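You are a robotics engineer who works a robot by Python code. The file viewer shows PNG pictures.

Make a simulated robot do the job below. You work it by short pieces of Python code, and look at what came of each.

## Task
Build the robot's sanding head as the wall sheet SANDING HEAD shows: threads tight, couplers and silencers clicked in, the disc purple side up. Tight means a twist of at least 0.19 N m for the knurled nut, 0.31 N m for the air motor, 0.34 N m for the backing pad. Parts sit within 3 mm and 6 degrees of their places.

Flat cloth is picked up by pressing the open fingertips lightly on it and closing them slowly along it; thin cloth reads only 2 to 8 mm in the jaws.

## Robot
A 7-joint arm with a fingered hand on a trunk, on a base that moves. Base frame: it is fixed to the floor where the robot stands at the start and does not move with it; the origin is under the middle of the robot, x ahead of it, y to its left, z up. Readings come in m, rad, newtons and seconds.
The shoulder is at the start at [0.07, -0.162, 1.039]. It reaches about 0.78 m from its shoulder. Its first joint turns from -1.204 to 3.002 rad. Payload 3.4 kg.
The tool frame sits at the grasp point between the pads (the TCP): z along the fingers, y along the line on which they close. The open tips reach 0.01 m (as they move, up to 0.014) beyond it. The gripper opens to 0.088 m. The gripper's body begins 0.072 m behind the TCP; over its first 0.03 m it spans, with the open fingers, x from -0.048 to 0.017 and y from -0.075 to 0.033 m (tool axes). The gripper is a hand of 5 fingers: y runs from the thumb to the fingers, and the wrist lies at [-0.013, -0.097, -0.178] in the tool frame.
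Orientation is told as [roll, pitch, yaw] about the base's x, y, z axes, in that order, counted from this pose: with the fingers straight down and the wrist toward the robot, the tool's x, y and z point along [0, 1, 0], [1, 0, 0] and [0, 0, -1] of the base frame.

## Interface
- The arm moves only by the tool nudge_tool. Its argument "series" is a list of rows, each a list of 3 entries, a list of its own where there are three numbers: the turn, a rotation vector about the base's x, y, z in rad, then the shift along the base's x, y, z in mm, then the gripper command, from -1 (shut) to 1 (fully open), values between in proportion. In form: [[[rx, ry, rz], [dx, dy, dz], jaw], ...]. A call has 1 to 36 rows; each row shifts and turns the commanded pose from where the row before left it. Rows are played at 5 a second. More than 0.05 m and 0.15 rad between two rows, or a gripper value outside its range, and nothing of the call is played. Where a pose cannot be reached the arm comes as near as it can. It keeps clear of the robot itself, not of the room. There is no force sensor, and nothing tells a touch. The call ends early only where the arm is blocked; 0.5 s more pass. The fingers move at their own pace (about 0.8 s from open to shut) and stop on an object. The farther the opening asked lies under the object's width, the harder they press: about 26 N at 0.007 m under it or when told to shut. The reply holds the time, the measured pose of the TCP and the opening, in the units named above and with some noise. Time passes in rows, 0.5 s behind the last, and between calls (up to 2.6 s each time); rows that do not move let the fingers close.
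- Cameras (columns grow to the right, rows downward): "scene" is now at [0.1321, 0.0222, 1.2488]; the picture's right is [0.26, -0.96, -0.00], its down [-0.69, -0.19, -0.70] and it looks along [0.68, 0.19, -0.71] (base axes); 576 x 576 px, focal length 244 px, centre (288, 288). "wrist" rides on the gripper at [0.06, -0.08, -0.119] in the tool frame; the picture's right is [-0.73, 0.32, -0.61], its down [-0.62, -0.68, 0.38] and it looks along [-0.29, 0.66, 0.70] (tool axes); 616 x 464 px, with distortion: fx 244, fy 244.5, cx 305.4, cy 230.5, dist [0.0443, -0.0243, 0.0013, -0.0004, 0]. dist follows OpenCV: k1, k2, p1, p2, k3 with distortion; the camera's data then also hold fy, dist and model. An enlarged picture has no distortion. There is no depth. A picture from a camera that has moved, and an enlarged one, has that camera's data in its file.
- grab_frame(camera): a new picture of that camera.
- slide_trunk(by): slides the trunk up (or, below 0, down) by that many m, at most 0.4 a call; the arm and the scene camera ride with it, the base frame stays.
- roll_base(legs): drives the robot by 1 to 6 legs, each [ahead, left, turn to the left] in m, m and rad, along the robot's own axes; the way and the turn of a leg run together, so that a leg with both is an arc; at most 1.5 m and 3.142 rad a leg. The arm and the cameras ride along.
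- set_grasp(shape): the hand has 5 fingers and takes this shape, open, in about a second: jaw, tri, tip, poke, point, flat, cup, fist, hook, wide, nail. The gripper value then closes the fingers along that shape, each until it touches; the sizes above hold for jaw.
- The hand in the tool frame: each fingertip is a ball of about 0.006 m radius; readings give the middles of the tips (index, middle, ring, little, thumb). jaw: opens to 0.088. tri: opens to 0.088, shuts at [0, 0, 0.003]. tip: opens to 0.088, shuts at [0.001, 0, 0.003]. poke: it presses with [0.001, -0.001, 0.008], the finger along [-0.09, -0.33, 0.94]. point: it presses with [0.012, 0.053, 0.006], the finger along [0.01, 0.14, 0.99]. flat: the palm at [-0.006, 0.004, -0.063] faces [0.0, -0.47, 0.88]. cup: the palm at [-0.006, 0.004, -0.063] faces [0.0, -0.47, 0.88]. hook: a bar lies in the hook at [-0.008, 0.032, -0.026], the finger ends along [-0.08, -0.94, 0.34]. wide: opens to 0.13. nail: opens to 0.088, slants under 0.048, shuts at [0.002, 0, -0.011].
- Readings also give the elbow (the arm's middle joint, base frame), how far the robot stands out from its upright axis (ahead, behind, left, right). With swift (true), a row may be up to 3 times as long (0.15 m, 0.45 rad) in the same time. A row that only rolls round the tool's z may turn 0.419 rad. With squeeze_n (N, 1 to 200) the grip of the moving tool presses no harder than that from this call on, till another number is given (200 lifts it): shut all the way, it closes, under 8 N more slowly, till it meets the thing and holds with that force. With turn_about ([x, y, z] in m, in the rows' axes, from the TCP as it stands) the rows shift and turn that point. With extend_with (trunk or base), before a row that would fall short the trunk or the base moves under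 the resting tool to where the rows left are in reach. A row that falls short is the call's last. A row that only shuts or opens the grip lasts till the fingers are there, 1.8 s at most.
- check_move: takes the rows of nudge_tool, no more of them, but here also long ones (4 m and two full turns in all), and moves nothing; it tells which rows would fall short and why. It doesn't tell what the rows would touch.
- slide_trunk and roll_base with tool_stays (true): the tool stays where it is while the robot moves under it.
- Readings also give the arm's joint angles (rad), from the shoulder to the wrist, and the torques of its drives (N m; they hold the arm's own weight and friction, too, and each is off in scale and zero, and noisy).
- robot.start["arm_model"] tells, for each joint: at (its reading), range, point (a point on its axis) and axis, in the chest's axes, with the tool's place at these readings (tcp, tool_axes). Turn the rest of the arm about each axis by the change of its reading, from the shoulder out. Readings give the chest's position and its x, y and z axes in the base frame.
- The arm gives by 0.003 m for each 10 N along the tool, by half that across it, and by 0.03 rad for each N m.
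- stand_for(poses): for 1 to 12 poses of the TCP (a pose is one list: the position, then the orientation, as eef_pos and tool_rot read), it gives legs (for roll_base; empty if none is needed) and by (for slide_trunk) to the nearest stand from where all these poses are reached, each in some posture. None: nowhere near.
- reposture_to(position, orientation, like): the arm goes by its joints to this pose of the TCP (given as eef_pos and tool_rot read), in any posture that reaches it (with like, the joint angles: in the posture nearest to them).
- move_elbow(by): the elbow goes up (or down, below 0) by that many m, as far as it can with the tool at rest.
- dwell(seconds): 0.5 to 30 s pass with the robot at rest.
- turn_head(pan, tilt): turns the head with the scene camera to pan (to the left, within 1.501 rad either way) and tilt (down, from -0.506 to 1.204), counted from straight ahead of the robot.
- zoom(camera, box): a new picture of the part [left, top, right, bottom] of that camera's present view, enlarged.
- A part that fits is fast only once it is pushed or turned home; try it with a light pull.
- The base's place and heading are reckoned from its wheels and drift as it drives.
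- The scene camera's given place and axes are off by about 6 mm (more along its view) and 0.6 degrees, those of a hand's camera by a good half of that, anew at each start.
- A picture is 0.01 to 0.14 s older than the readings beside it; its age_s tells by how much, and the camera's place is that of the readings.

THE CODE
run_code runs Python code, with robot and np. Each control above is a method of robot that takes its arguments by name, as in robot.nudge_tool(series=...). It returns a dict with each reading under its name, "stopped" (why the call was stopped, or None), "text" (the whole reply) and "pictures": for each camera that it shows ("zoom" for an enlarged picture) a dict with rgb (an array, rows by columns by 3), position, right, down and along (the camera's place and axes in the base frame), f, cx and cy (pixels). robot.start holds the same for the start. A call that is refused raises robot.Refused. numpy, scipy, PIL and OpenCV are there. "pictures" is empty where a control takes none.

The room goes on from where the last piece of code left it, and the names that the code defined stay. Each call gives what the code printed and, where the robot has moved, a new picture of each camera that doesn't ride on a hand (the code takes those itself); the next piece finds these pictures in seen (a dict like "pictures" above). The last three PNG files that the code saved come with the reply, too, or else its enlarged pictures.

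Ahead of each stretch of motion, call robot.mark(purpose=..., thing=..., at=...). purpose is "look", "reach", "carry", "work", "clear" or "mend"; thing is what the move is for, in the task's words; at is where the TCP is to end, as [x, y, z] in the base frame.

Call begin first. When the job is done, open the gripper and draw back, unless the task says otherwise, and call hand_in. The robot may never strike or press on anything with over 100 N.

Request:
begin()

```text
The code runs in /workdir/runs/start0.
clock: 0.0
eef_pos: [0.2676, 0.2007, 1.0815]
tool_rot: [0.002, 0.0, 0.002]
width: 0.0875
shape: jaw
fingertips: [[0.0054, 0.0486, 0.0027], [-0.0089, 0.0501, 0.0033], [-0.023, 0.0503, 0.0], [-0.0365, 0.0478, -0.0153], [0.0003, -0.0503, 0.0008]]
joint angles: [2.723, -0.209, -1.58, 1.677, -1.086, 1.41, -1.297]
joint torques: [3.67, 8.67, 2.65, -4.44, -0.54, 0.14, -0.02]
elbow: [0.1935, -0.0717, 1.3106]
trunk travel left (down, up): [-0.525, 0.415]
robot x, y, heading: [0.003, -0.0011, -0.002]
stands out: [0.332, 0.261, 0.278, 0.261]
chest position: [-0.0004, -0.0005, 1.039]
chest axes: [[1.0, 0.0, -0.0001], [0.0, 1.0, 0.0002], [0.0001, -0.0002, 1.0]]
head pan, tilt: [0.267, 0.794]
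at 0 s; pictures: scene
```

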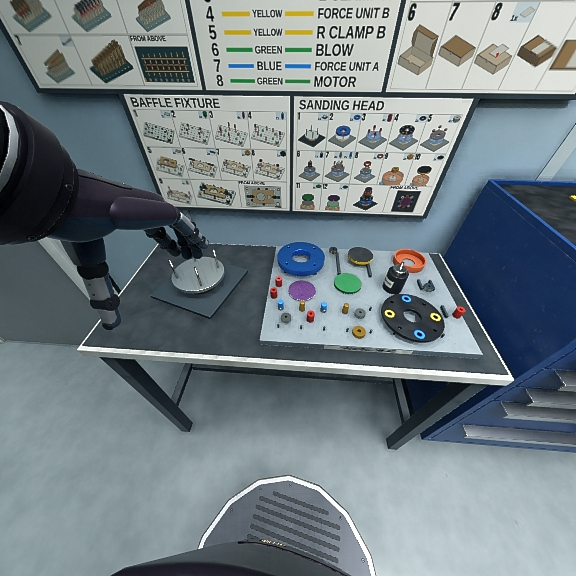

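```python
from PIL import Image
import pprint
print(robot.start.keys())
pprint.pprint(robot.start['arm_model'])
def save(p,name): Image.fromarray(p['rgb']).save(name)
r=robot.zoom(camera='scene',box=[285,90,480,225])
print(r.keys()); print(r['text']); p=r['pictures']['zoom']; print(p['rgb'].shape,{k:v for k,v in p.items() if k!='rgb'})
save(p,'a.png')
r=robot.zoom(camera='scene',box=[255,230,490,365]); save(r['pictures']['zoom'],'b.png')
r=robot.zoom(camera='scene',box=[140,220,260,340]); save(r['pictures']['zoom'],'c.png')
```

```text
dict_keys(['stopped', 'text', 'clock', 'eef_pos', 'tool_rot', 'width', 'shape', 'fingertips', 'joint angles', 'joint torques', 'elbow', 'trunk travel left (down, up)', 'robot x, y, heading', 'stands out', 'chest position', 'chest axes', 'head pan, tilt', 'pictures', 'arm_model'])
{'at': [2.72341, -0.20892, -1.5797, 1.67813, -1.08577, 1.40988, -1.29661],
 'axis': [[0.0, -1.0, 0.0002],
          [0.9138, -0.0001, -0.4061],
          [0.3972, 0.2075, 0.8939],
          [-0.9146, 0.0087, 0.4044],
          [-0.1182, 0.9503, -0.2879],
          [-0.7686, -0.2711, -0.5794],
          [0.6016, 0.0014, -0.7988]],
 'point': [[0.0699, -0.0949, 0.0],
           [0.0699, -0.1615, 0.0],
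           [0.1068, -0.1423, 0.0829],
           [0.1905, -0.0695, 0.2707],
           [0.1917, 0.0188, 0.2714],
           [0.1707, 0.1875, 0.2203],
           [0.2038, 0.1876, 0.1764]],
 'range': [[-1.15192, 2.96706],
           [-0.40143, 2.56563],
           [-2.56563, 2.56563],
           [0.03491, 2.51327],
           [-2.86234, 2.86234],
           [-1.41372, 1.41372],
           [-3.00197, 3.00197]],
 'slides': [False, False, False, False, False, False, False],
 'tcp': [0.2675, 0.2004, 0.0425],
 'tool_axes': [[-0.0011, 1.0, 0.0009],
               [1.0, 0.0011, -0.0003],
               [-0.0003, 0.0009, -1.0]]}
dict_keys(['stopped', 'text', '2.95 times; it has an f, cx and cy of its own', 'pictures'])
2.95 times; it has an f, cx and cy of its own
(576, 576, 3) {'position': array([0.1321, 0.0222, 1.2488]), 'right': array([ 2.641e-01, -9.645e-01, -2.000e-04]), 'down': array([-0.6884, -0.1884, -0.7004]), 'along': array([ 0.6755,  0.1851, -0.7137]), 'f': 719.2, 'cx': 8.9, 'cy': 673.5, 'age_s': 0.11}
at 0 s; pictures: a.png, b.png, c.png
```

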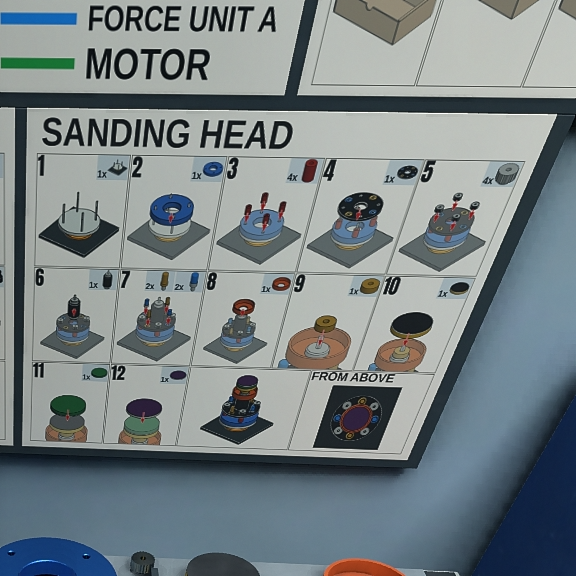

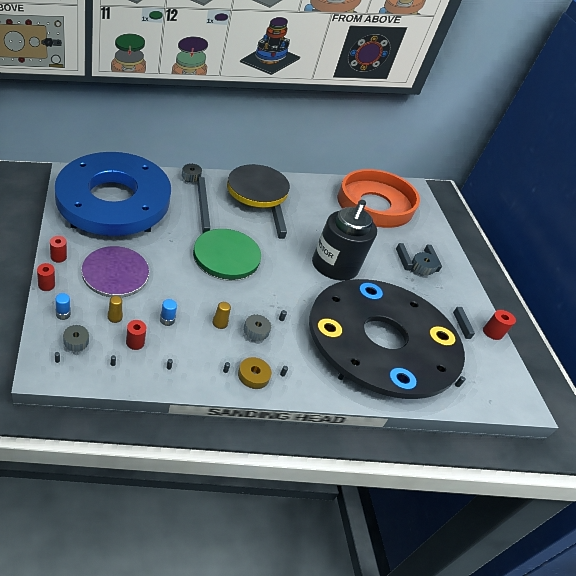

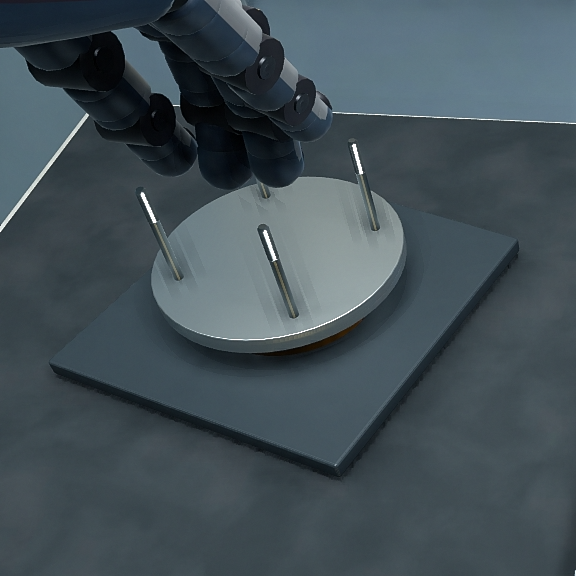

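```python
def zoom(box,name=None,cam='scene'):
    r=robot.zoom(camera=cam,box=[float(b) for b in box]); p=r['pictures']['zoom']
    if name: save(p,name)
    return p
from PIL import Image
def zz(box,scale=1,cam='scene'):
    p=zoom(box,cam=cam); im=Image.fromarray(p['rgb']); return im
def montage(ims,cols,name):
    w=max(i.width for i in ims);h=max(i.height for i in ims);rows=(len(ims)+cols-1)//cols
    M=Image.new('RGB',(w*cols,h*rows))
    for k,i in enumerate(ims): M.paste(i,((k%cols)*w,(k//cols)*h))
    M.save(name)
montage([zz([292,108,362,178]),zz([352,108,422,178]),zz([392,108,462,178]),zz([292,148,362,218])],2,'a.png')
montage([zz([350,145,420,215]),zz([380,150,450,220])],2,'b.png')
```

```text
at 0 s; pictures: a.png, b.png
```

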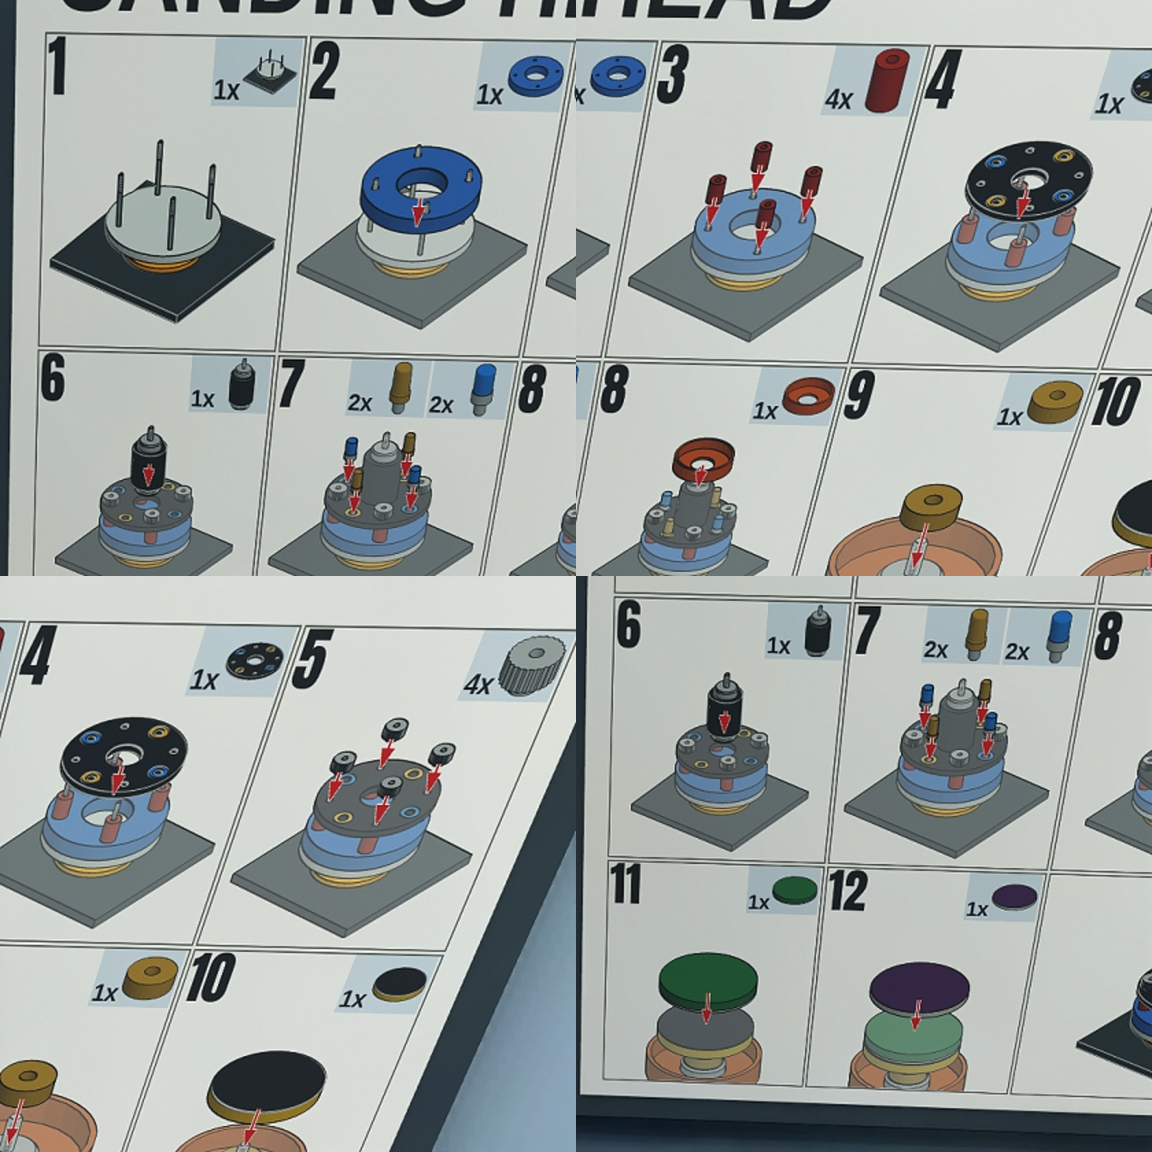

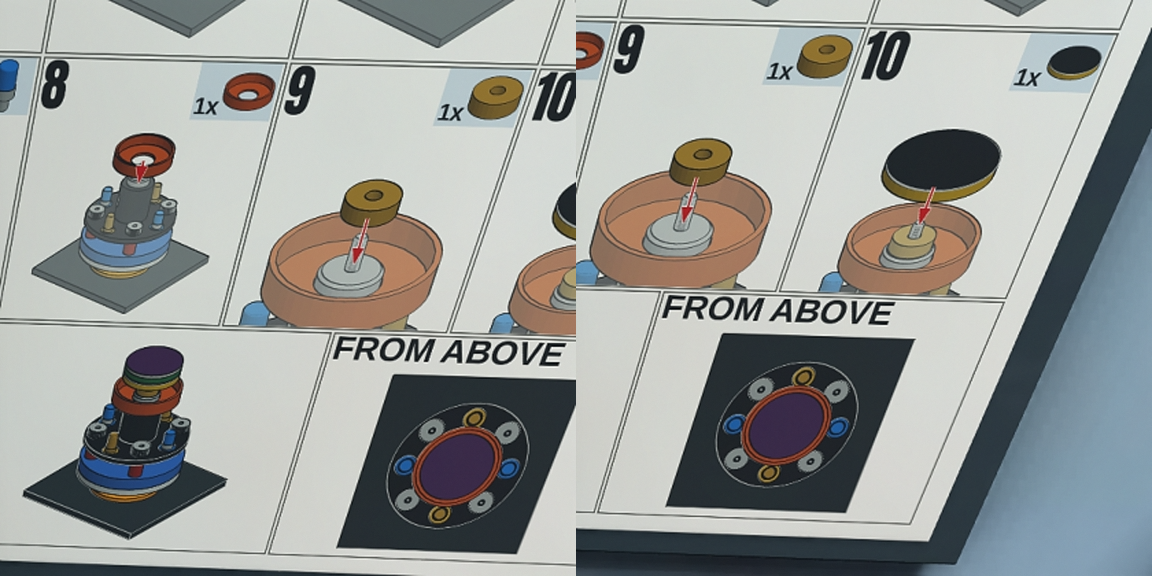

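```python
montage([zz([262,235,334,307]),zz([320,235,392,307]),zz([380,240,452,312]),zz([258,275,330,347])],2,'a.png')
montage([zz([315,280,387,352]),zz([376,280,448,352]),zz([410,270,482,342]),zz([160,235,232,307])],2,'b.png')
r=robot.grab_frame(camera='wrist'); save(r['pictures']['wrist'],'c.png'); print({k:v for k,v in r['pictures']['wrist'].items() if k!='rgb'})
```

```text
{'position': array([0.1885, 0.2598, 1.2006]), 'right': array([ 0.3238, -0.7264,  0.6063]), 'down': array([-0.6804, -0.624 , -0.3842]), 'along': array([ 0.6574, -0.2881, -0.6963]), 'f': 244.0, 'cx': 305.4, 'cy': 230.5, 'fy': 244.5, 'dist': array([ 0.0443, -0.0243,  0.0013, -0.0004,  0.    ]), 'model': 'radial', 'age_s': 0.095}
at 0 s; pictures: a.png, b.png, c.png
```

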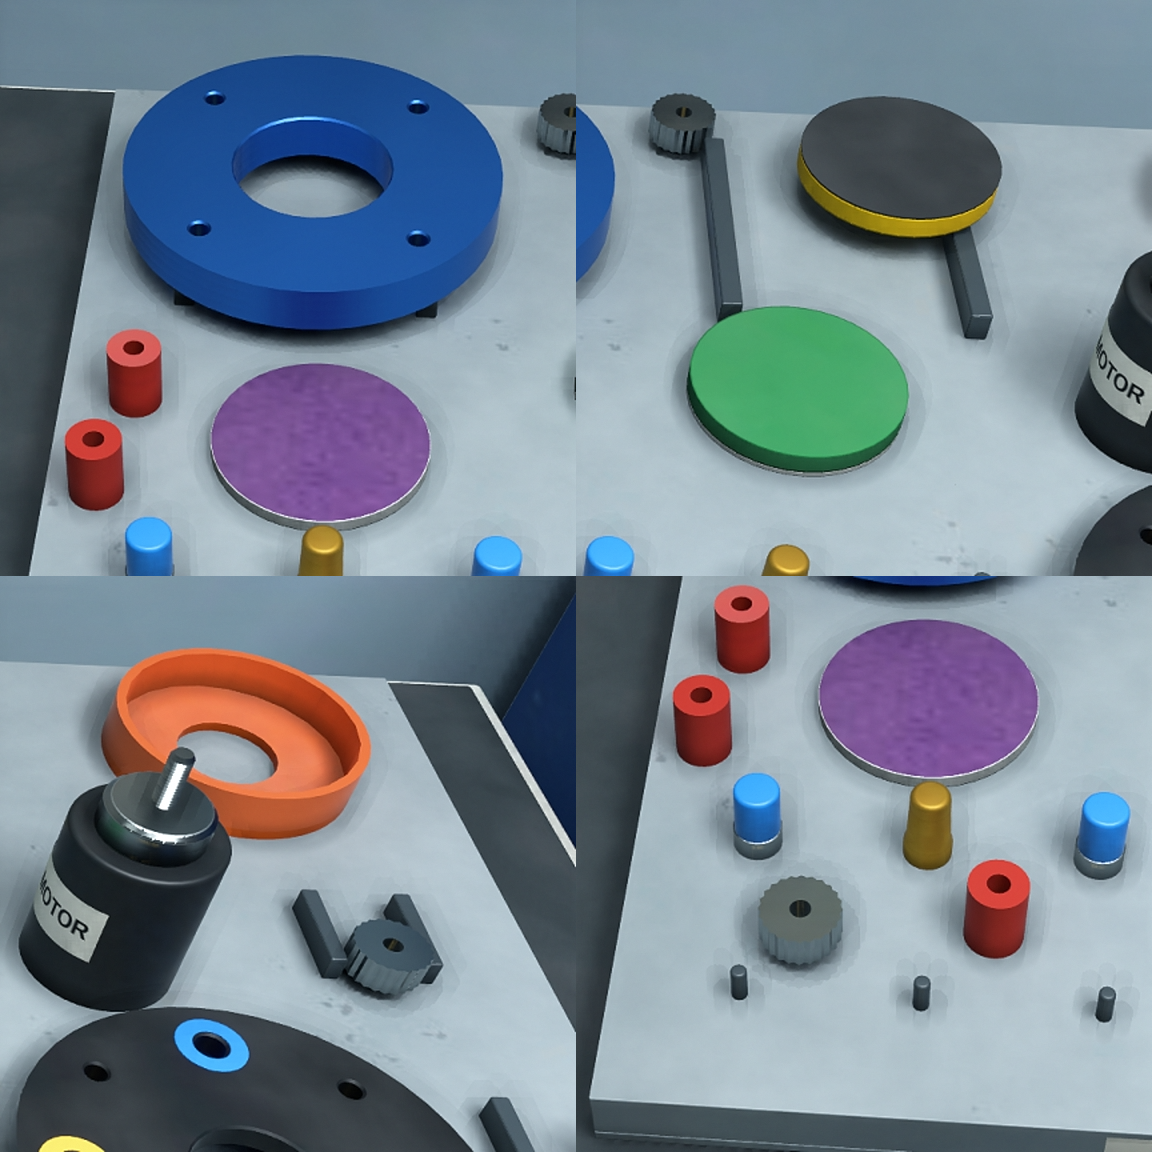

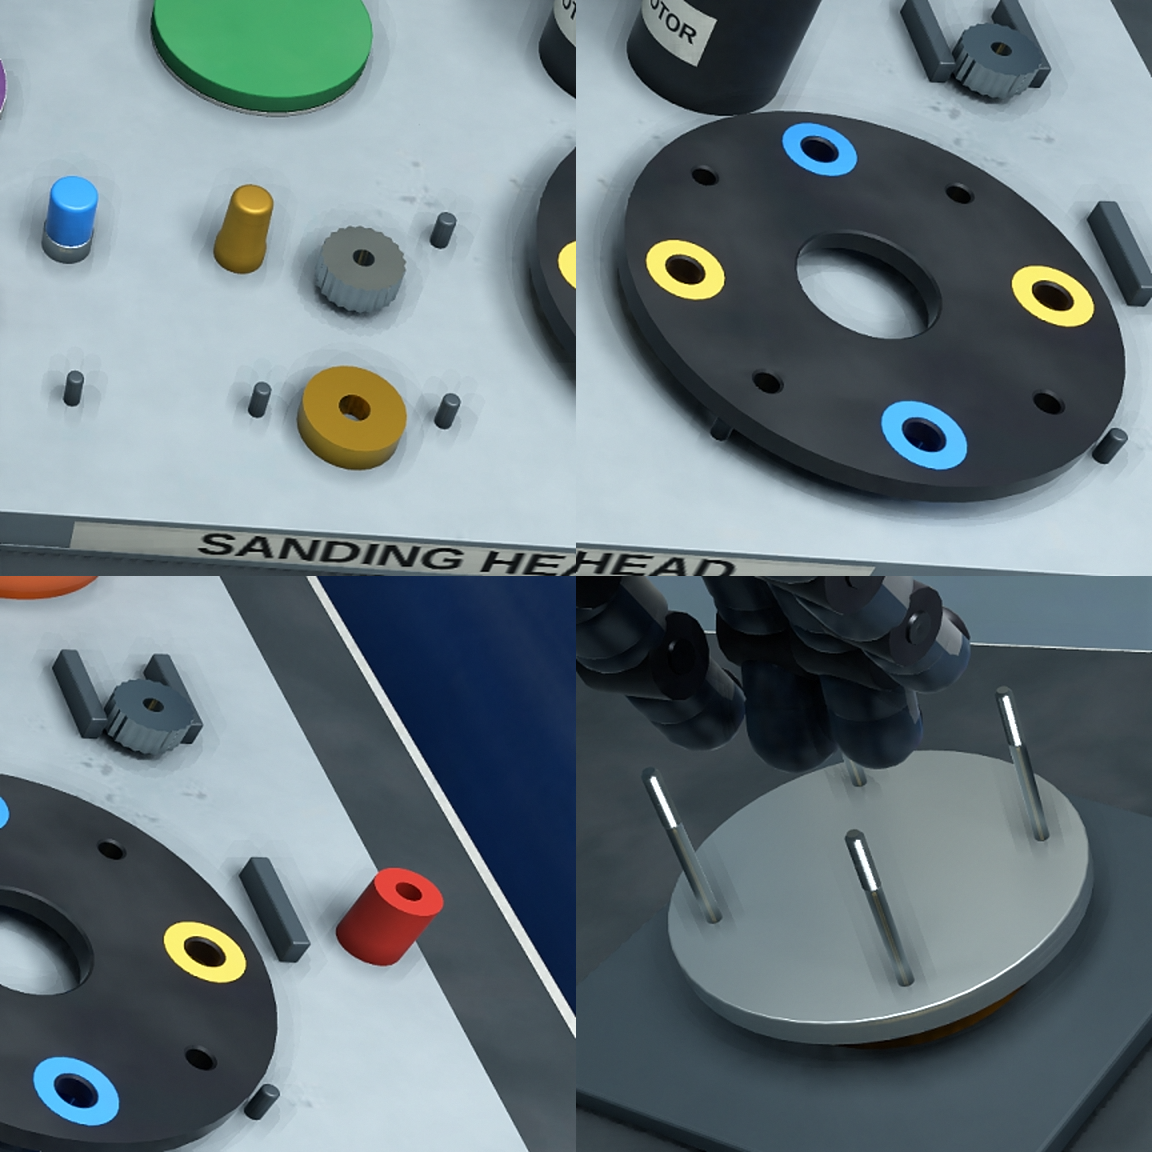

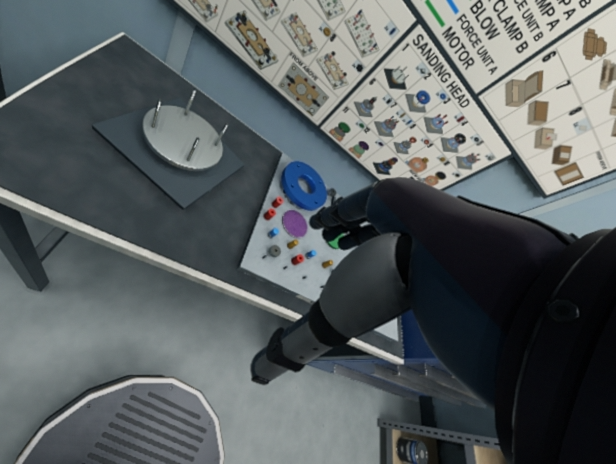

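```python
import cv2
def ray(p,u,v):
    if 'dist' in p and p.get('dist') is not None:
        K=np.array([[p['f'],0,p['cx']],[0,p.get('fy',p['f']),p['cy']],[0,0,1.]])
        x,y=cv2.undistortPoints(np.array([[[u,v]]],float),K,np.array(p['dist'],float))[0,0]
    else:
        x=(u-p['cx'])/p['f']; y=(v-p['cy'])/p.get('fy',p['f'])
    d=np.array(p['along'])+x*np.array(p['right'])+y*np.array(p['down'])
    return np.array(p['position'],float),d/np.linalg.norm(d)
def proj(p,X):
    X=np.atleast_2d(X)-np.array(p['position']); z=X@p['along']; x=X@p['right']/z; y=X@p['down']/z
    if 'dist' in p and p.get('dist') is not None:
        k1,k2,p1,p2,k3=p['dist']; r2=x*x+y*y; s=1+k1*r2+k2*r2**2+k3*r2**3
        x,y=x*s+2*p1*x*y+p2*(r2+2*x*x), y*s+p1*(r2+2*y*y)+2*p2*x*y
    return np.stack([p['cx']+p['f']*x,p['cy']+p.get('fy',p['f'])*y],-1)
def onz(p,u,v,z):
    o,d=ray(p,u,v); return o+d*(z-o[2])/d[2]
def tri(*obs):
    A=np.zeros((3,3));b=np.zeros(3);rs=[ray(*o) for o in obs]
    for o,d in rs:
        M=np.eye(3)-np.outer(d,d);A+=M;b+=M@o
    X=np.linalg.solve(A,b)
    return X,[float(np.linalg.norm(np.cross(X-o,d))) for o,d in rs]
np.set_printoptions(precision=4,suppress=True,linewidth=160)
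W0=zoom([130,75,250,195],'a.png','wrist'); W1=zoom([240,155,360,295],'b.png','wrist')
S0=zoom([160,235,232,307],'c.png')
for p in (W0,W1,S0): print(p['rgb'].shape,{k:v for k,v in p.items() if k!='rgb'})
```

```text
(462, 616, 3) {'position': array([0.1885, 0.2598, 1.2006]), 'right': array([ 0.3238, -0.7264,  0.6063]), 'down': array([-0.6804, -0.624 , -0.3842]), 'along': array([ 0.6574, -0.2881, -0.6963]), 'f': 953.5, 'cx': 751.5, 'cy': 598.7, 'age_s': 0.095}
(462, 616, 3) {'position': array([0.1885, 0.2598, 1.2006]), 'right': array([ 0.3238, -0.7264,  0.6063]), 'down': array([-0.6804, -0.624 , -0.3842]), 'along': array([ 0.6574, -0.2881, -0.6963]), 'f': 809.6, 'cx': 325.7, 'cy': 249.3, 'age_s': 0.095}
(576, 576, 3) {'position': array([0.1321, 0.0222, 1.2488]), 'right': array([ 0.2641, -0.9645, -0.0002]), 'down': array([-0.6884, -0.1884, -0.7004]), 'along': array([ 0.6755,  0.1851, -0.7137]), 'f': 1947.8, 'cx': 1024.0, 'cy': 424.0, 'age_s': 0.11}
at 0 s; pictures: a.png, b.png, c.png
```

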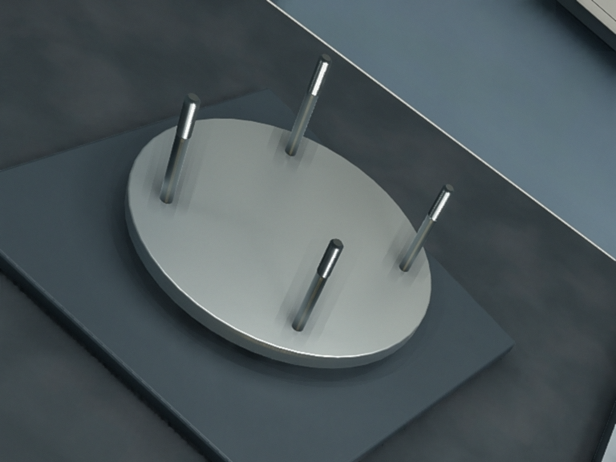

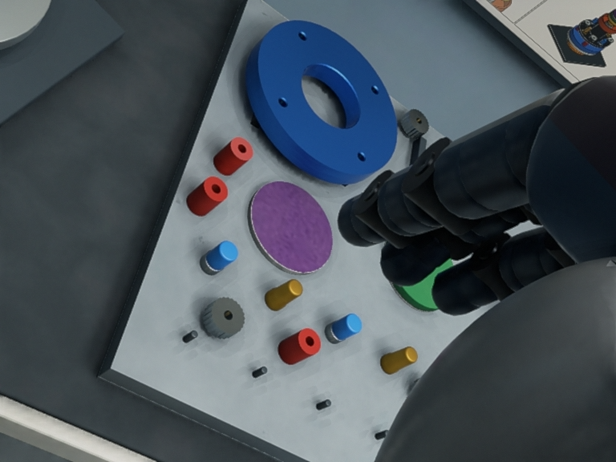

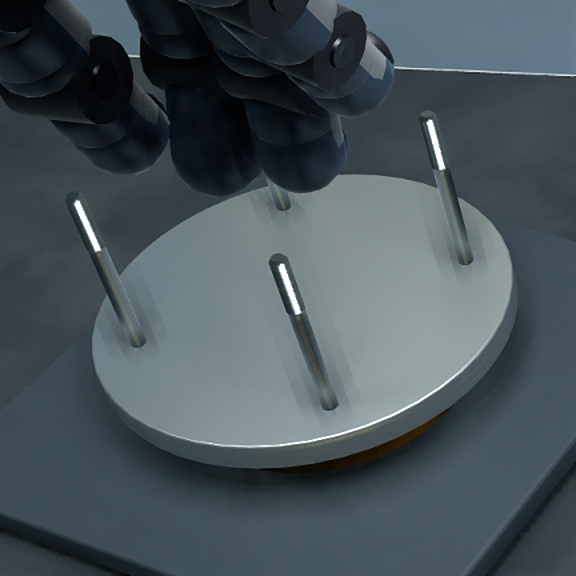

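```python
for n,s,w in [('Lb',(138,343),(166,200)),('Nb',(330,406),(298,328)),('Rb',(466,262),(405,268)),('Fb',(284,207),(291,152)),('Lt',(75,196),(192,97)),('Nt',(279,258),(336,242)),('Rt',(427,114),(448,187))]:
    print(n,*tri((S0,*s),(W0,*w)))
SA=zoom([262,235,334,307]); SB=zoom([258,275,330,347])
for n,P,s,w in [('ring h1',SA,(214,97),(303,36)),('h2',SA,(418,106),(375,90)),('h3',SA,(418,238),(362,157)),('h4',SA,(199,228),(283,102)),('sp1',SA,(133,347),(241,149)),('sp2',SA,(93,438),(216,188)),('purple',SA,(321,442),(292,226)),
  ('sp3',SB,(998-576,883-576),(309,341)),('nut',SB,(800-576,908-576),(228,315)),('corner',SB,(590-576,1100-576),(110,370))]:
    print(n,*tri((P,*s),(W1,*w)))
```

```text
Lb [0.5302 0.4526 0.7826] [0.00028294760760318844, 0.0002829476076033634]
Nb [0.5196 0.3715 0.7835] [0.0005743502205882051, 0.0005743502205879906]
Rb [0.6013 0.3623 0.7822] [0.001024575154328869, 0.0010245751543287568]
Fb [0.6123 0.4435 0.7815] [0.0006159150350594917, 0.0006159150350596164]
Lt [0.5329 0.4545 0.8456] [0.0002320696417829473, 0.00023206964178300104]
Nt [0.5224 0.3733 0.8462] [0.0003829866260255944, 0.00038298662602559804]
Rt [0.6033 0.3638 0.8463] [0.00037022118222689455, 0.00037022118222699695]
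ring h1 [0.7518 0.1894 0.7831] [0.0006753904308912937, 0.0006753904308910684]
h2 [0.7696 0.1095 0.7815] [0.0006297927828000956, 0.000629792782800134]
h3 [0.6871 0.0936 0.7835] [0.0008476341008908282, 0.0008476341008908444]
h4 [0.6721 0.1735 0.7828] [0.000854145028915943, 0.0008541450289159492]
sp1 [0.6079 0.1799 0.7781] [0.00040710419262502426, 0.00040710419262521654]
sp2 [0.5616 0.1798 0.7788] [0.0009057076945916466, 0.0009057076945915003]
purple [0.603  0.1097 0.7551] [0.001176741516773591, 0.001176741516773584]
sp3 [0.5091 0.0672 0.7785] [0.0010172140315142081, 0.001017214031514122]
nut [0.4899 0.1251 0.7702] [0.0010445282138037853, 0.0010445282138037328]
corner [0.4164 0.1686 0.7551] [0.0007188647755428918, 0.0007188647755427709]
at 0 s; pictures: 023_zoom.png, 024_zoom.png
```

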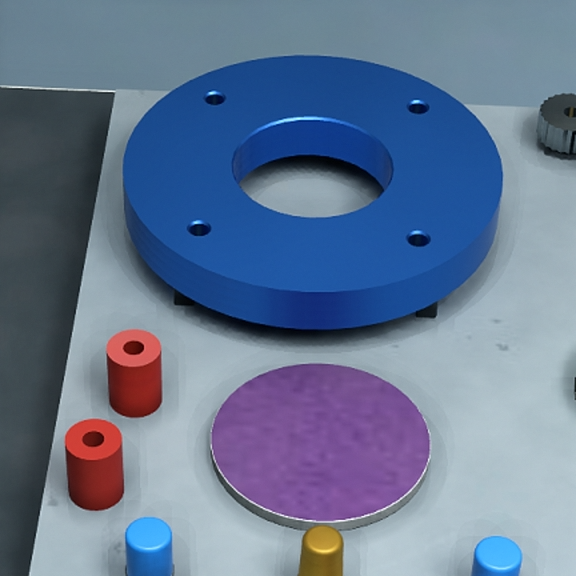

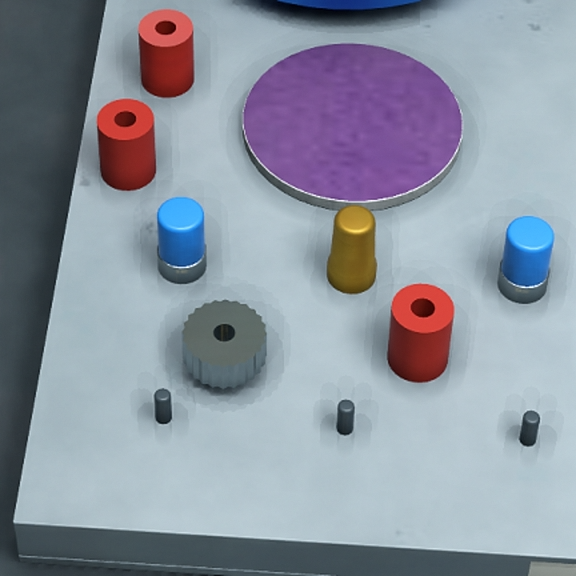

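```python
from PIL import ImageDraw
def ortho(p,z,x0,x1,y0,y1,res=0.0005,grid=0.02):
    # image up = +x, left=+y
    xs=np.arange(x1,x0,-res); ys=np.arange(y1,y0,-res)
    X,Y=np.meshgrid(xs,ys,indexing='ij'); P=np.stack([X.ravel(),Y.ravel(),np.full(X.size,z)],-1)
    uv=proj(p,P).astype(np.float32).reshape(len(xs),len(ys),2)
    im=cv2.remap(p['rgb'],uv[...,0],uv[...,1],cv2.INTER_CUBIC)
    im=Image.fromarray(im)
    if grid:
        d=ImageDraw.Draw(im)
        for x in np.arange(np.ceil(x0/grid)*grid,x1,grid):
            r=(x1-x)/res; d.line([(0,r),(12,r)],fill=(255,255,0)); d.text((14,r-5),'%.2f'%x,fill=(255,255,0))
        for y in np.arange(np.ceil(y0/grid)*grid,y1,grid):
            c=(y1-y)/res; d.line([(c,0),(c,12)],fill=(255,255,0)); d.text((c-10,14),'%.2f'%y,fill=(255,255,0))
        for x in np.arange(np.ceil(x0/grid)*grid,x1,grid):
            for y in np.arange(np.ceil(y0/grid)*grid,y1,grid):
                r=(x1-x)/res;c=(y1-y)/res; d.point([(c,r),(c+1,r),(c-1,r),(c,r+1),(c,r-1)],fill=(255,255,0))
    return im
ST=zoom([250,190,490,430])
ortho(ST,0.752,0.36,0.9,-0.42,0.26,0.0006,0.04).save('a.png')
SW=zoom([60,130,530,600-24])
ortho(SW,0.735,0.25,1.0,-0.6,0.8,0.0012,0.1).save('b.png')
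```

```text
at 0 s; pictures: a.png, b.png
```

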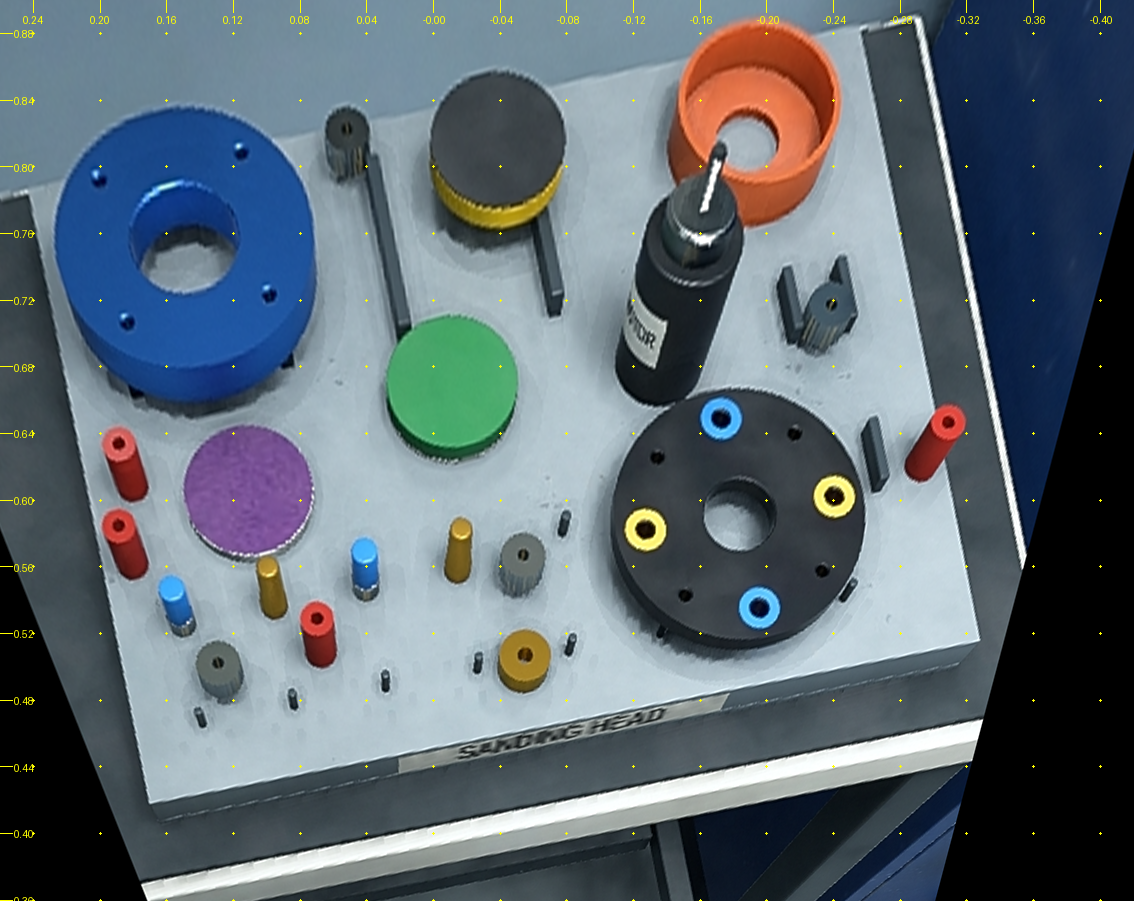

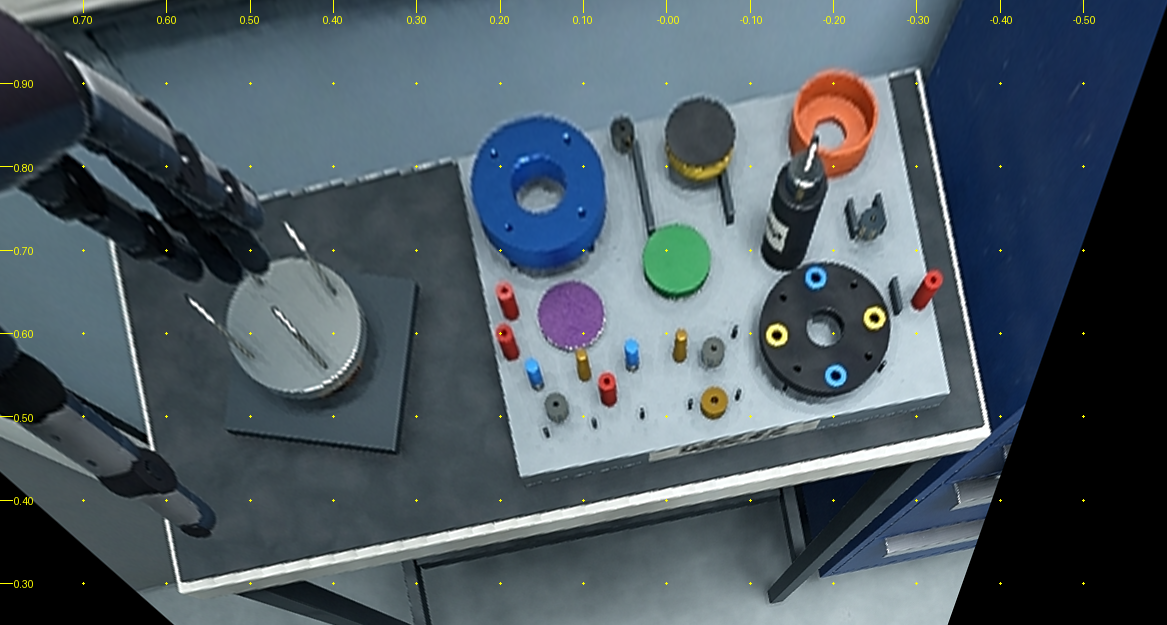

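```python
import time
from scipy.spatial.transform import Rotation as Rot
from scipy.optimize import least_squares
AM=robot.start['arm_model']
q0=np.array(AM['at']);AX=np.array(AM['axis']);AX/=np.linalg.norm(AX,axis=1)[:,None];PT=np.array(AM['point']);QR=np.array(AM['range'])
R0=np.array([[0,1,0],[1,0,0],[0,0,-1.]]).T
def rodr(a,t):
    K=np.array([[0,-a[2],a[1]],[a[2],0,-a[0]],[-a[1],a[0],0]]);return np.eye(3)+np.sin(t)*K+(1-np.cos(t))*K@K
def fk(q,full=False):
    R=np.eye(3);t=np.zeros(3);pts=[];axs=[]
    for i in range(7):
        pts.append(R@PT[i]+t);axs.append(R@AX[i])
        Ri=rodr(AX[i],q[i]-q0[i]);ti=PT[i]-Ri@PT[i]
        t=R@ti+t;R=R@Ri
    p=R@np.array(AM['tcp'])+t;Rt=R@np.array(AM['tool_axes']).T
    return (p,Rt,np.array(pts),np.array(axs)) if full else (p,Rt)
def rpy2R(rpy): return Rot.from_euler('xyz',rpy).as_matrix()@R0
def R2rpy(R): return Rot.from_matrix(R@R0.T).as_euler('xyz')
def jac(q):
    p,R,pts,axs=fk(q,True); return np.vstack([np.cross(axs,p-pts).T,axs.T]),p,R
def ik(p,R,q,iters=60,margin=0.03):
    q=np.array(q,float)
    for k in range(iters):
        J,pp,RR=jac(q); e=np.r_[p-pp,0.3*Rot.from_matrix(R@RR.T).as_rotvec()]
        if np.linalg.norm(e)<2e-4: return q,True
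        J=J.copy();J[3:]*=0.3
        w=np.ones(7)
        for _ in range(3):
            Jw=J*w; dq=w*(Jw.T@np.linalg.solve(Jw@Jw.T+1e-4*np.eye(6),e))
            bad=((q+dq>QR[:,1]-margin)&(q>=QR[:,1]-margin-1e-6))|((q+dq<QR[:,0]+margin)&(q<=QR[:,0]+margin+1e-6))
            if not (bad&(w>0)).any(): break
            w[bad]=0
        n=np.abs(dq).max()
        if n>0.3:dq*=0.3/n
        q=np.clip(q+dq,QR[:,0]+margin,QR[:,1]-margin)
    return q,False
p,R,pts,axs=fk(np.zeros(7),True); print(p,R,pts,axs,sep='\n')
for tgt in ([0.566,0.407,0.85],[0.72,0.141,0.78],[0.81,-0.19,0.77]):
    print(robot.stand_for(poses=[tgt+[0,0,0.2]])['text'])
print(robot.stand_for(poses=[[0.566,0.407,0.85,0,0,0.5],[0.72,0.141,0.78,0,0,0.2],[0.81,-0.19,0.77,0,0,0],[0.6,-0.29,0.77,0,0,0]])['text'])
```

```text
[ 0.0402 -0.1491 -0.7703]
[[ 0.0002  0.7987 -0.6018]
 [ 1.     -0.0003 -0.0001]
 [-0.0002 -0.6018 -0.7987]]
[[ 0.0699 -0.0949  0.    ]
 [ 0.0699 -0.1615  0.    ]
 [ 0.0698 -0.1616 -0.0927]
 [ 0.0984 -0.1617 -0.309 ]
 [ 0.0699 -0.1616 -0.3925]
 [ 0.0699 -0.1617 -0.5701]
 [ 0.0699 -0.1617 -0.625 ]]
[[ 0.     -1.      0.0002]
 [-1.     -0.      0.    ]
 [ 0.0001 -0.0003 -1.    ]
 [-0.0001 -1.      0.0003]
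 [ 0.0001 -0.0002 -1.    ]
 [-0.0001 -1.      0.0002]
 [ 0.0001 -0.0002 -1.    ]]
legs: [[0.075, 0.225, 0.0]]
by: 0.0
legs: [[0.15, 0.075, 0.0]]
by: 0.0
legs: [[0.225, 0.0, 0.0]]
by: 0.0
legs: [[0.225, 0.15, 0.0]]
by: 0.0
at 0 s; pictures: scene
```

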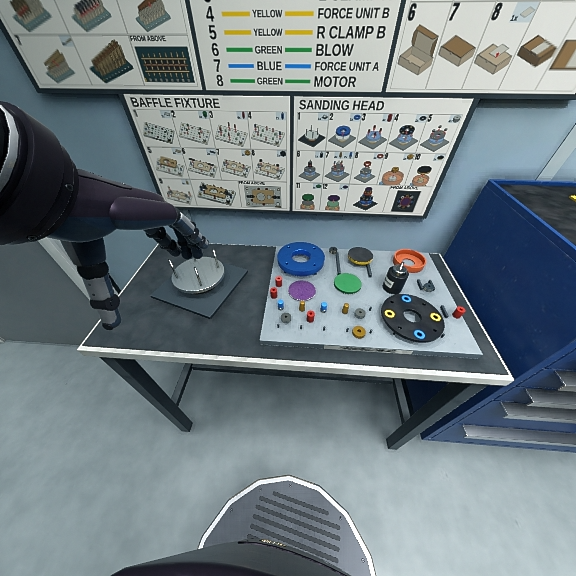

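```python
cur=np.array(robot.start['eef_pos'])
def chk(tgt,yaws):
    rows=[[[0,0,0],list((np.array(tgt)-cur)*1000),1]]
    rows+=[[[0,0,float(y)],[0,0,0],1] for y in yaws]
    return robot.check_move(series=rows)
r=chk([0.42,0.1,0.86],[0.15]*30); print(r.keys()); print(r['text'])
r=chk([0.42,0.1,0.86],[-0.15]*30); print(r['text'])
```

```text
dict_keys(['stopped', 'text', 'would fall short', 'fingertips at the last pose, as now bent (base frame)', 'pictures'])
would fall short: row 17, 18, 19, 20, 21, 22, 23, 24, 25, 26, 27, 28, 29, 30, 31 (row 17: joint 3, 5 at its end (1 is at the shoulder); short by 0.003 m and 0.175 rad; no clear posture reaches the last pose from here; it does with the base 0.071 m ahead and 0.071 to the left; it does with the tool turned by [0.262, -0.052, 0.0] rad about the base axes; with extend_with the robot looks for a place from which the rows are in reach)
fingertips at the last pose, as now bent (base frame): [[0.414, 0.051, 0.858], [0.401, 0.053, 0.857], [0.387, 0.055, 0.86], [0.375, 0.06, 0.876], [0.431, 0.148, 0.859]]
would fall short: row 8, 9, 10, 11, 12, 13, 14, 15, 16, 17, 18, 19, 20, 21, 22, 23, 24, 25, 26, 27, 28 (row 8: the arm would meet the robot's body; short by 0.0 m and 0.07 rad; another posture of the arm reaches the last pose; with extend_with the robot looks for a place from which the rows are in reach)
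fingertips at the last pose, as now bent (base frame): [[0.405, 0.146, 0.858], [0.418, 0.15, 0.857], [0.432, 0.153, 0.86], [0.445, 0.154, 0.876], [0.431, 0.051, 0.859]]
at 0 s; pictures: scene
```

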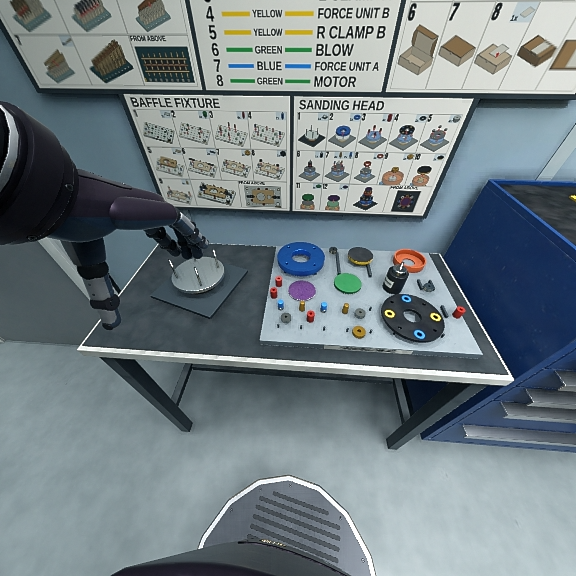

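```python
import re
def firstshort(r):
    t=r.get('would fall short')
    m=re.search(r'row (\d+)',str(t))
    return int(m.group(1)) if m else None
t0=time.time()
for z in (0.70,0.78,0.86,0.95):
    for (x,y) in ((0.42,0.0),(0.42,0.1),(0.42,0.2),(0.36,0.15),(0.48,0.1),(0.48,0.0),(0.48,-0.15)):
        a=firstshort(chk([x,y,z],[0.15]*30)); b=firstshort(chk([x,y,z],[-0.15]*30))
        print(z,x,y,'yaw',None if b is None else round(-(b-2)*.15,2),None if a is None else round((a-2)*.15,2))
print(time.time()-t0)
```

```text
0.7 0.42 0.0 yaw None 1.5
0.7 0.42 0.1 yaw -1.05 1.8
0.7 0.42 0.2 yaw 0.15 -0.15
0.7 0.36 0.15 yaw 0.15 -0.15
0.7 0.48 0.1 yaw -1.05 1.5
0.7 0.48 0.0 yaw -1.8 1.2
0.7 0.48 -0.15 yaw -2.4 0.9
0.78 0.42 0.0 yaw None 1.35
0.78 0.42 0.1 yaw -1.05 1.95
0.78 0.42 0.2 yaw 0.15 -0.15
0.78 0.36 0.15 yaw -0.45 2.55
0.78 0.48 0.1 yaw -1.05 1.65
0.78 0.48 0.0 yaw -1.8 1.05
0.78 0.48 -0.15 yaw -2.1 0.9
0.86 0.42 0.0 yaw -1.95 1.2
0.86 0.42 0.1 yaw -0.9 2.25
0.86 0.42 0.2 yaw -0.3 1.35
0.86 0.36 0.15 yaw -0.45 2.7
0.86 0.48 0.1 yaw -0.9 1.2
0.86 0.48 0.0 yaw -1.65 1.05
0.86 0.48 -0.15 yaw -1.8 0.75
0.95 0.42 0.0 yaw -1.5 1.2
0.95 0.42 0.1 yaw -0.9 1.35
0.95 0.42 0.2 yaw -0.3 1.35
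0.95 0.36 0.15 yaw -0.45 1.5
0.95 0.48 0.1 yaw -0.75 1.2
0.95 0.48 0.0 yaw -1.35 1.05
0.95 0.48 -0.15 yaw -1.5 0.75
40.921016693115234
at 0 s; pictures: scene
```

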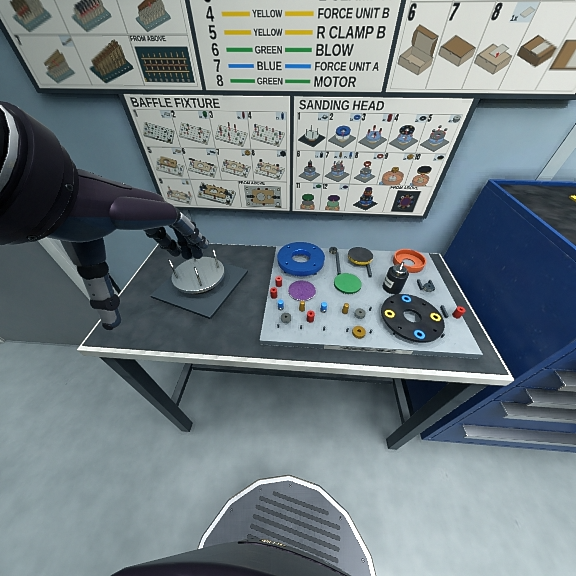

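```python
SF0=robot.grab_frame(camera='scene')['pictures']['scene']; WF0=robot.grab_frame(camera='wrist')['pictures']['wrist']
def zat(p,X,half=48,cam='scene'):
    u,v=proj(p,X)[0]
    H,W=p['rgb'].shape[:2]
    hv=half if cam=='scene' else half*0.75
    u=np.clip(u,half,W-half);v=np.clip(v,hv,H-hv)
    return zoom([u-half,v-hv,u+half,v+hv],cam=cam)
parts0={'fix':[0.566,0.407,0.8],'ring':[0.72,0.141,0.78],'left':[0.54,0.12,0.76],'mid':[0.55,-0.02,0.76],'pad':[0.74,-0.01,0.77],'motor':[0.7,-0.17,0.79],'plate':[0.58,-0.21,0.765]}
T0={k:zat(SF0,v) for k,v in parts0.items()}
TW0={k:zat(WF0,parts0[k],51,'wrist') for k in ('fix','ring','left')}
for n,uv,z in [('legL',(188,430),0),('legR',(392,447),0),('basefront',(288,476),0.25),('tabFL',(78,348),0.735),('tabFR',(513,377),0.735),('tabBR',(441,253),0.735),('tabBL',(157,243),.735)]:
    X=onz(SF0,*uv,z); print(n,X,'u,v',X[0]*.981+X[1]*.195,-X[0]*.195+X[1]*.981)
def torobot(X,b):
    c,s=np.cos(b[2]),np.sin(b[2]);d=np.array(X[:2])-b[:2];return np.array([c*d[0]+s*d[1],-s*d[0]+c*d[1],X[2]])
b=np.array([0.15,0.204,0.24])
for n,X in dict(fix=[0.566,0.407,0.85],ring=[0.77,0.15,0.77],nutfar=[0.79,0.05,0.76],guard=[0.81,-0.19,0.765],sp4=[0.62,-0.29,0.765],plate=[0.62,-0.2,0.76],nutnear=[0.49,0.125,0.76],washer=[0.5,-0.055,0.76]).items():
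    Y=torobot(X,b)
    y0=np.arctan2(Y[1]+0.16,Y[0]-0.07)*0.6
    def ck(s):
        rows=[[[0,0,float(y0)],list((Y-cur)*1000),1]]+[[[0,0,s*0.15],[0,0,0],1]]*20
        return firstshort(robot.check_move(series=rows))
    a,c=ck(1),ck(-1)
    print(n,Y,'yaw (base frame)',None if c is None else round(y0-(c-2)*.15+b[2],2),None if a is None else round(y0+(a-2)*.15+b[2],2))
```

```text
legL [0.3164 0.5468 0.    ] u,v 0.41700245097044436 0.4746813414478294
legR [ 0.4934 -0.3509  0.    ] u,v 0.415564396212036 -0.4404045126699007
basefront [0.2468 0.0538 0.25  ] u,v 0.25255134997038087 0.004623417890049164
tabFL [0.2934 0.5849 0.735 ] u,v 0.4018434258417202 0.5166045870558857
tabFR [ 0.4859 -0.3884  0.735 ] u,v 0.4009739013006922 -0.475729184065292
tabBR [ 0.9201 -0.3078  0.735 ] u,v 0.8426061950806935 -0.48140684939764916
tabBL [0.7132 0.672  0.735 ] u,v 0.8306653933950121 0.5201885190002581
fix [0.4523 0.0983 0.85  ] yaw (base frame) -0.75 2.1
ring [ 0.5894 -0.1998  0.77  ] yaw (base frame) -1.46 0.79
nutfar [ 0.5851 -0.3017  0.76  ] yaw (base frame) -1.57 0.53
guard [ 0.5474 -0.5396  0.765 ] yaw (base frame) -1.66 -0.16
sp4 [ 0.3391 -0.5916  0.765 ] yaw (base frame) -0.22 -0.52
plate [ 0.3605 -0.5041  0.76  ] yaw (base frame) -0.13 -0.43
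nutnear [ 0.3115 -0.1576  0.76  ] yaw (base frame) 0.4 0.1
washer [ 0.2784 -0.3348  0.76  ] yaw (base frame) -0.03 -0.33
at 0 s; pictures: scene, 101_zoom.png, 102_zoom.png, 103_zoom.png
```

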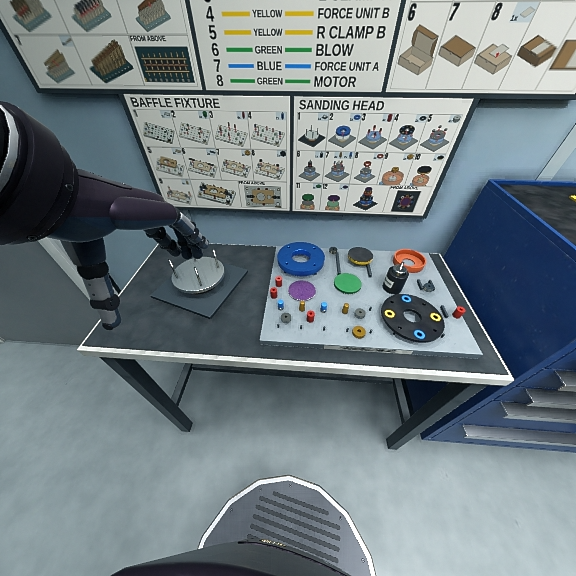

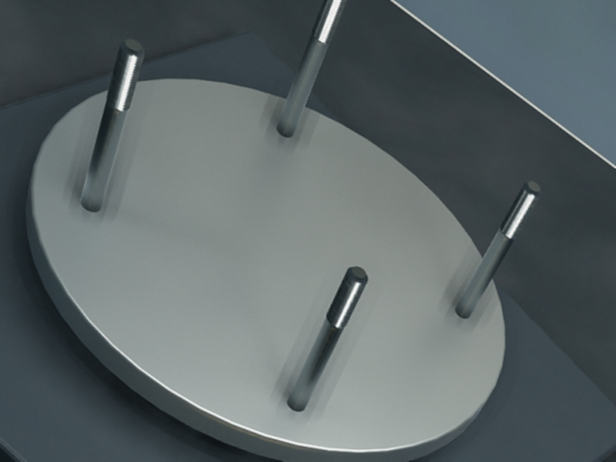

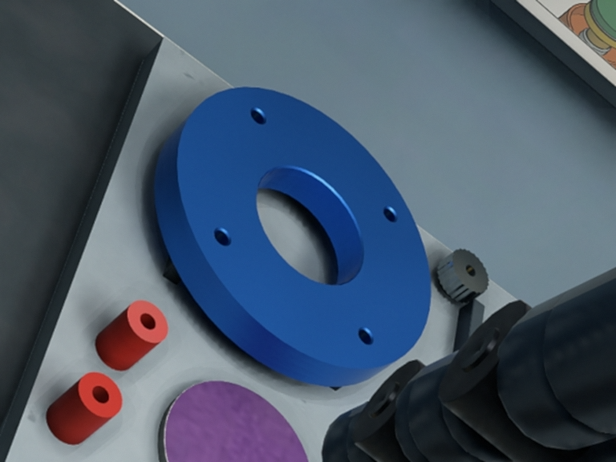

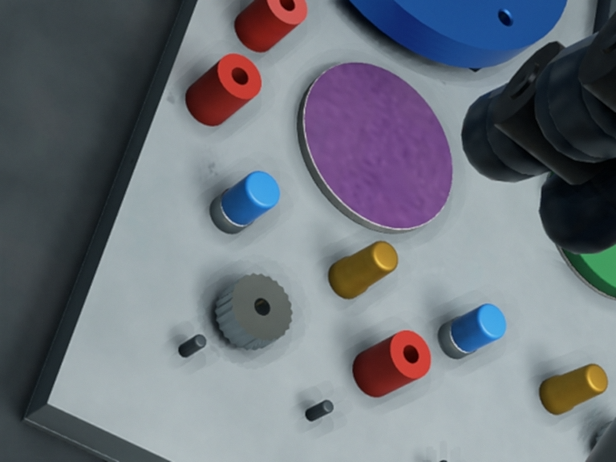

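```python
def test(b,dz=0,items=None,verbose=False):
  for n,X in items.items():
    Y=torobot(X,b)-[0,0,dz]
    y0=np.arctan2(Y[1]+0.16,Y[0]-0.07)*0.6
    via=np.array([0.5,0,0.9]);up=Y+[0,0,0.1]
    def ck(s):
        rows=[[[0,0,0],list((via-cur)*1000),1],[[0,0,float(y0)],list((up-via)*1000),1],[[0,0,0],[0,0,-100],1]]+[[[0,0,s*0.15],[0,0,0],1]]*20
        r=robot.check_move(series=rows)
        k=firstshort(r)
        if k is not None and k<=3 and s==1: print('   ',r['would fall short'][-330:])
        return k
    a,c=ck(1),ck(-1)
    print(n,Y,'yaw (base frame)',None if c is None else round(y0-(c-4)*.15+b[2],2),None if a is None else round(y0+(a-4)*.15+b[2],2))
items=dict(sp4=[0.62,-0.29,0.765],plate=[0.62,-0.2,0.76],nutnear=[0.49,0.125,0.76],washer=[0.5,-0.055,0.76],sp3=[0.51,0.067,0.765])
test(b,0,items)
```

```text
sp4 [ 0.3391 -0.5916  0.765 ] yaw (base frame) -1.42 -0.22
plate [ 0.3605 -0.5041  0.76  ] yaw (base frame) -2.83 0.17
    row 2, 3, 4, 5, 6, 7, 8, 9, 10, 11, 12, 13, 14, 15, 16, 17, 18, 19, 20, 21, 22, 23 (row 2: joint 4 at its end (1 is at the shoulder); short by 0.108 m and 0.0 rad; another posture of the arm reaches the last pose; with extend_with the robot looks for a place from which the rows are in reach)
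nutnear [ 0.3115 -0.1576  0.76  ] yaw (base frame) 0.55 -0.05
    row 2, 3, 4, 5, 6, 7, 8, 9, 10, 11, 12, 13, 14, 15, 16, 20, 21, 22, 23 (row 2: joint 4 at its end (1 is at the shoulder); short by 0.222 m and 0.227 rad; another posture of the arm reaches the last pose; with extend_with the robot looks for a place from which the rows are in reach)
washer [ 0.2784 -0.3348  0.76  ] yaw (base frame) 0.12 -0.48
    row 2, 3, 4, 5, 6, 7, 8, 9, 10, 11, 12, 13, 14, 15, 16, 17, 18, 19, 20, 21, 22, 23 (row 2: joint 4 at its end (1 is at the shoulder); short by 0.128 m and 0.07 rad; another posture of the arm reaches the last pose; with extend_with the robot looks for a place from which the rows are in reach)
sp3 [ 0.3171 -0.2186  0.765 ] yaw (base frame) 0.4 -0.2
at 0 s; pictures: scene
```

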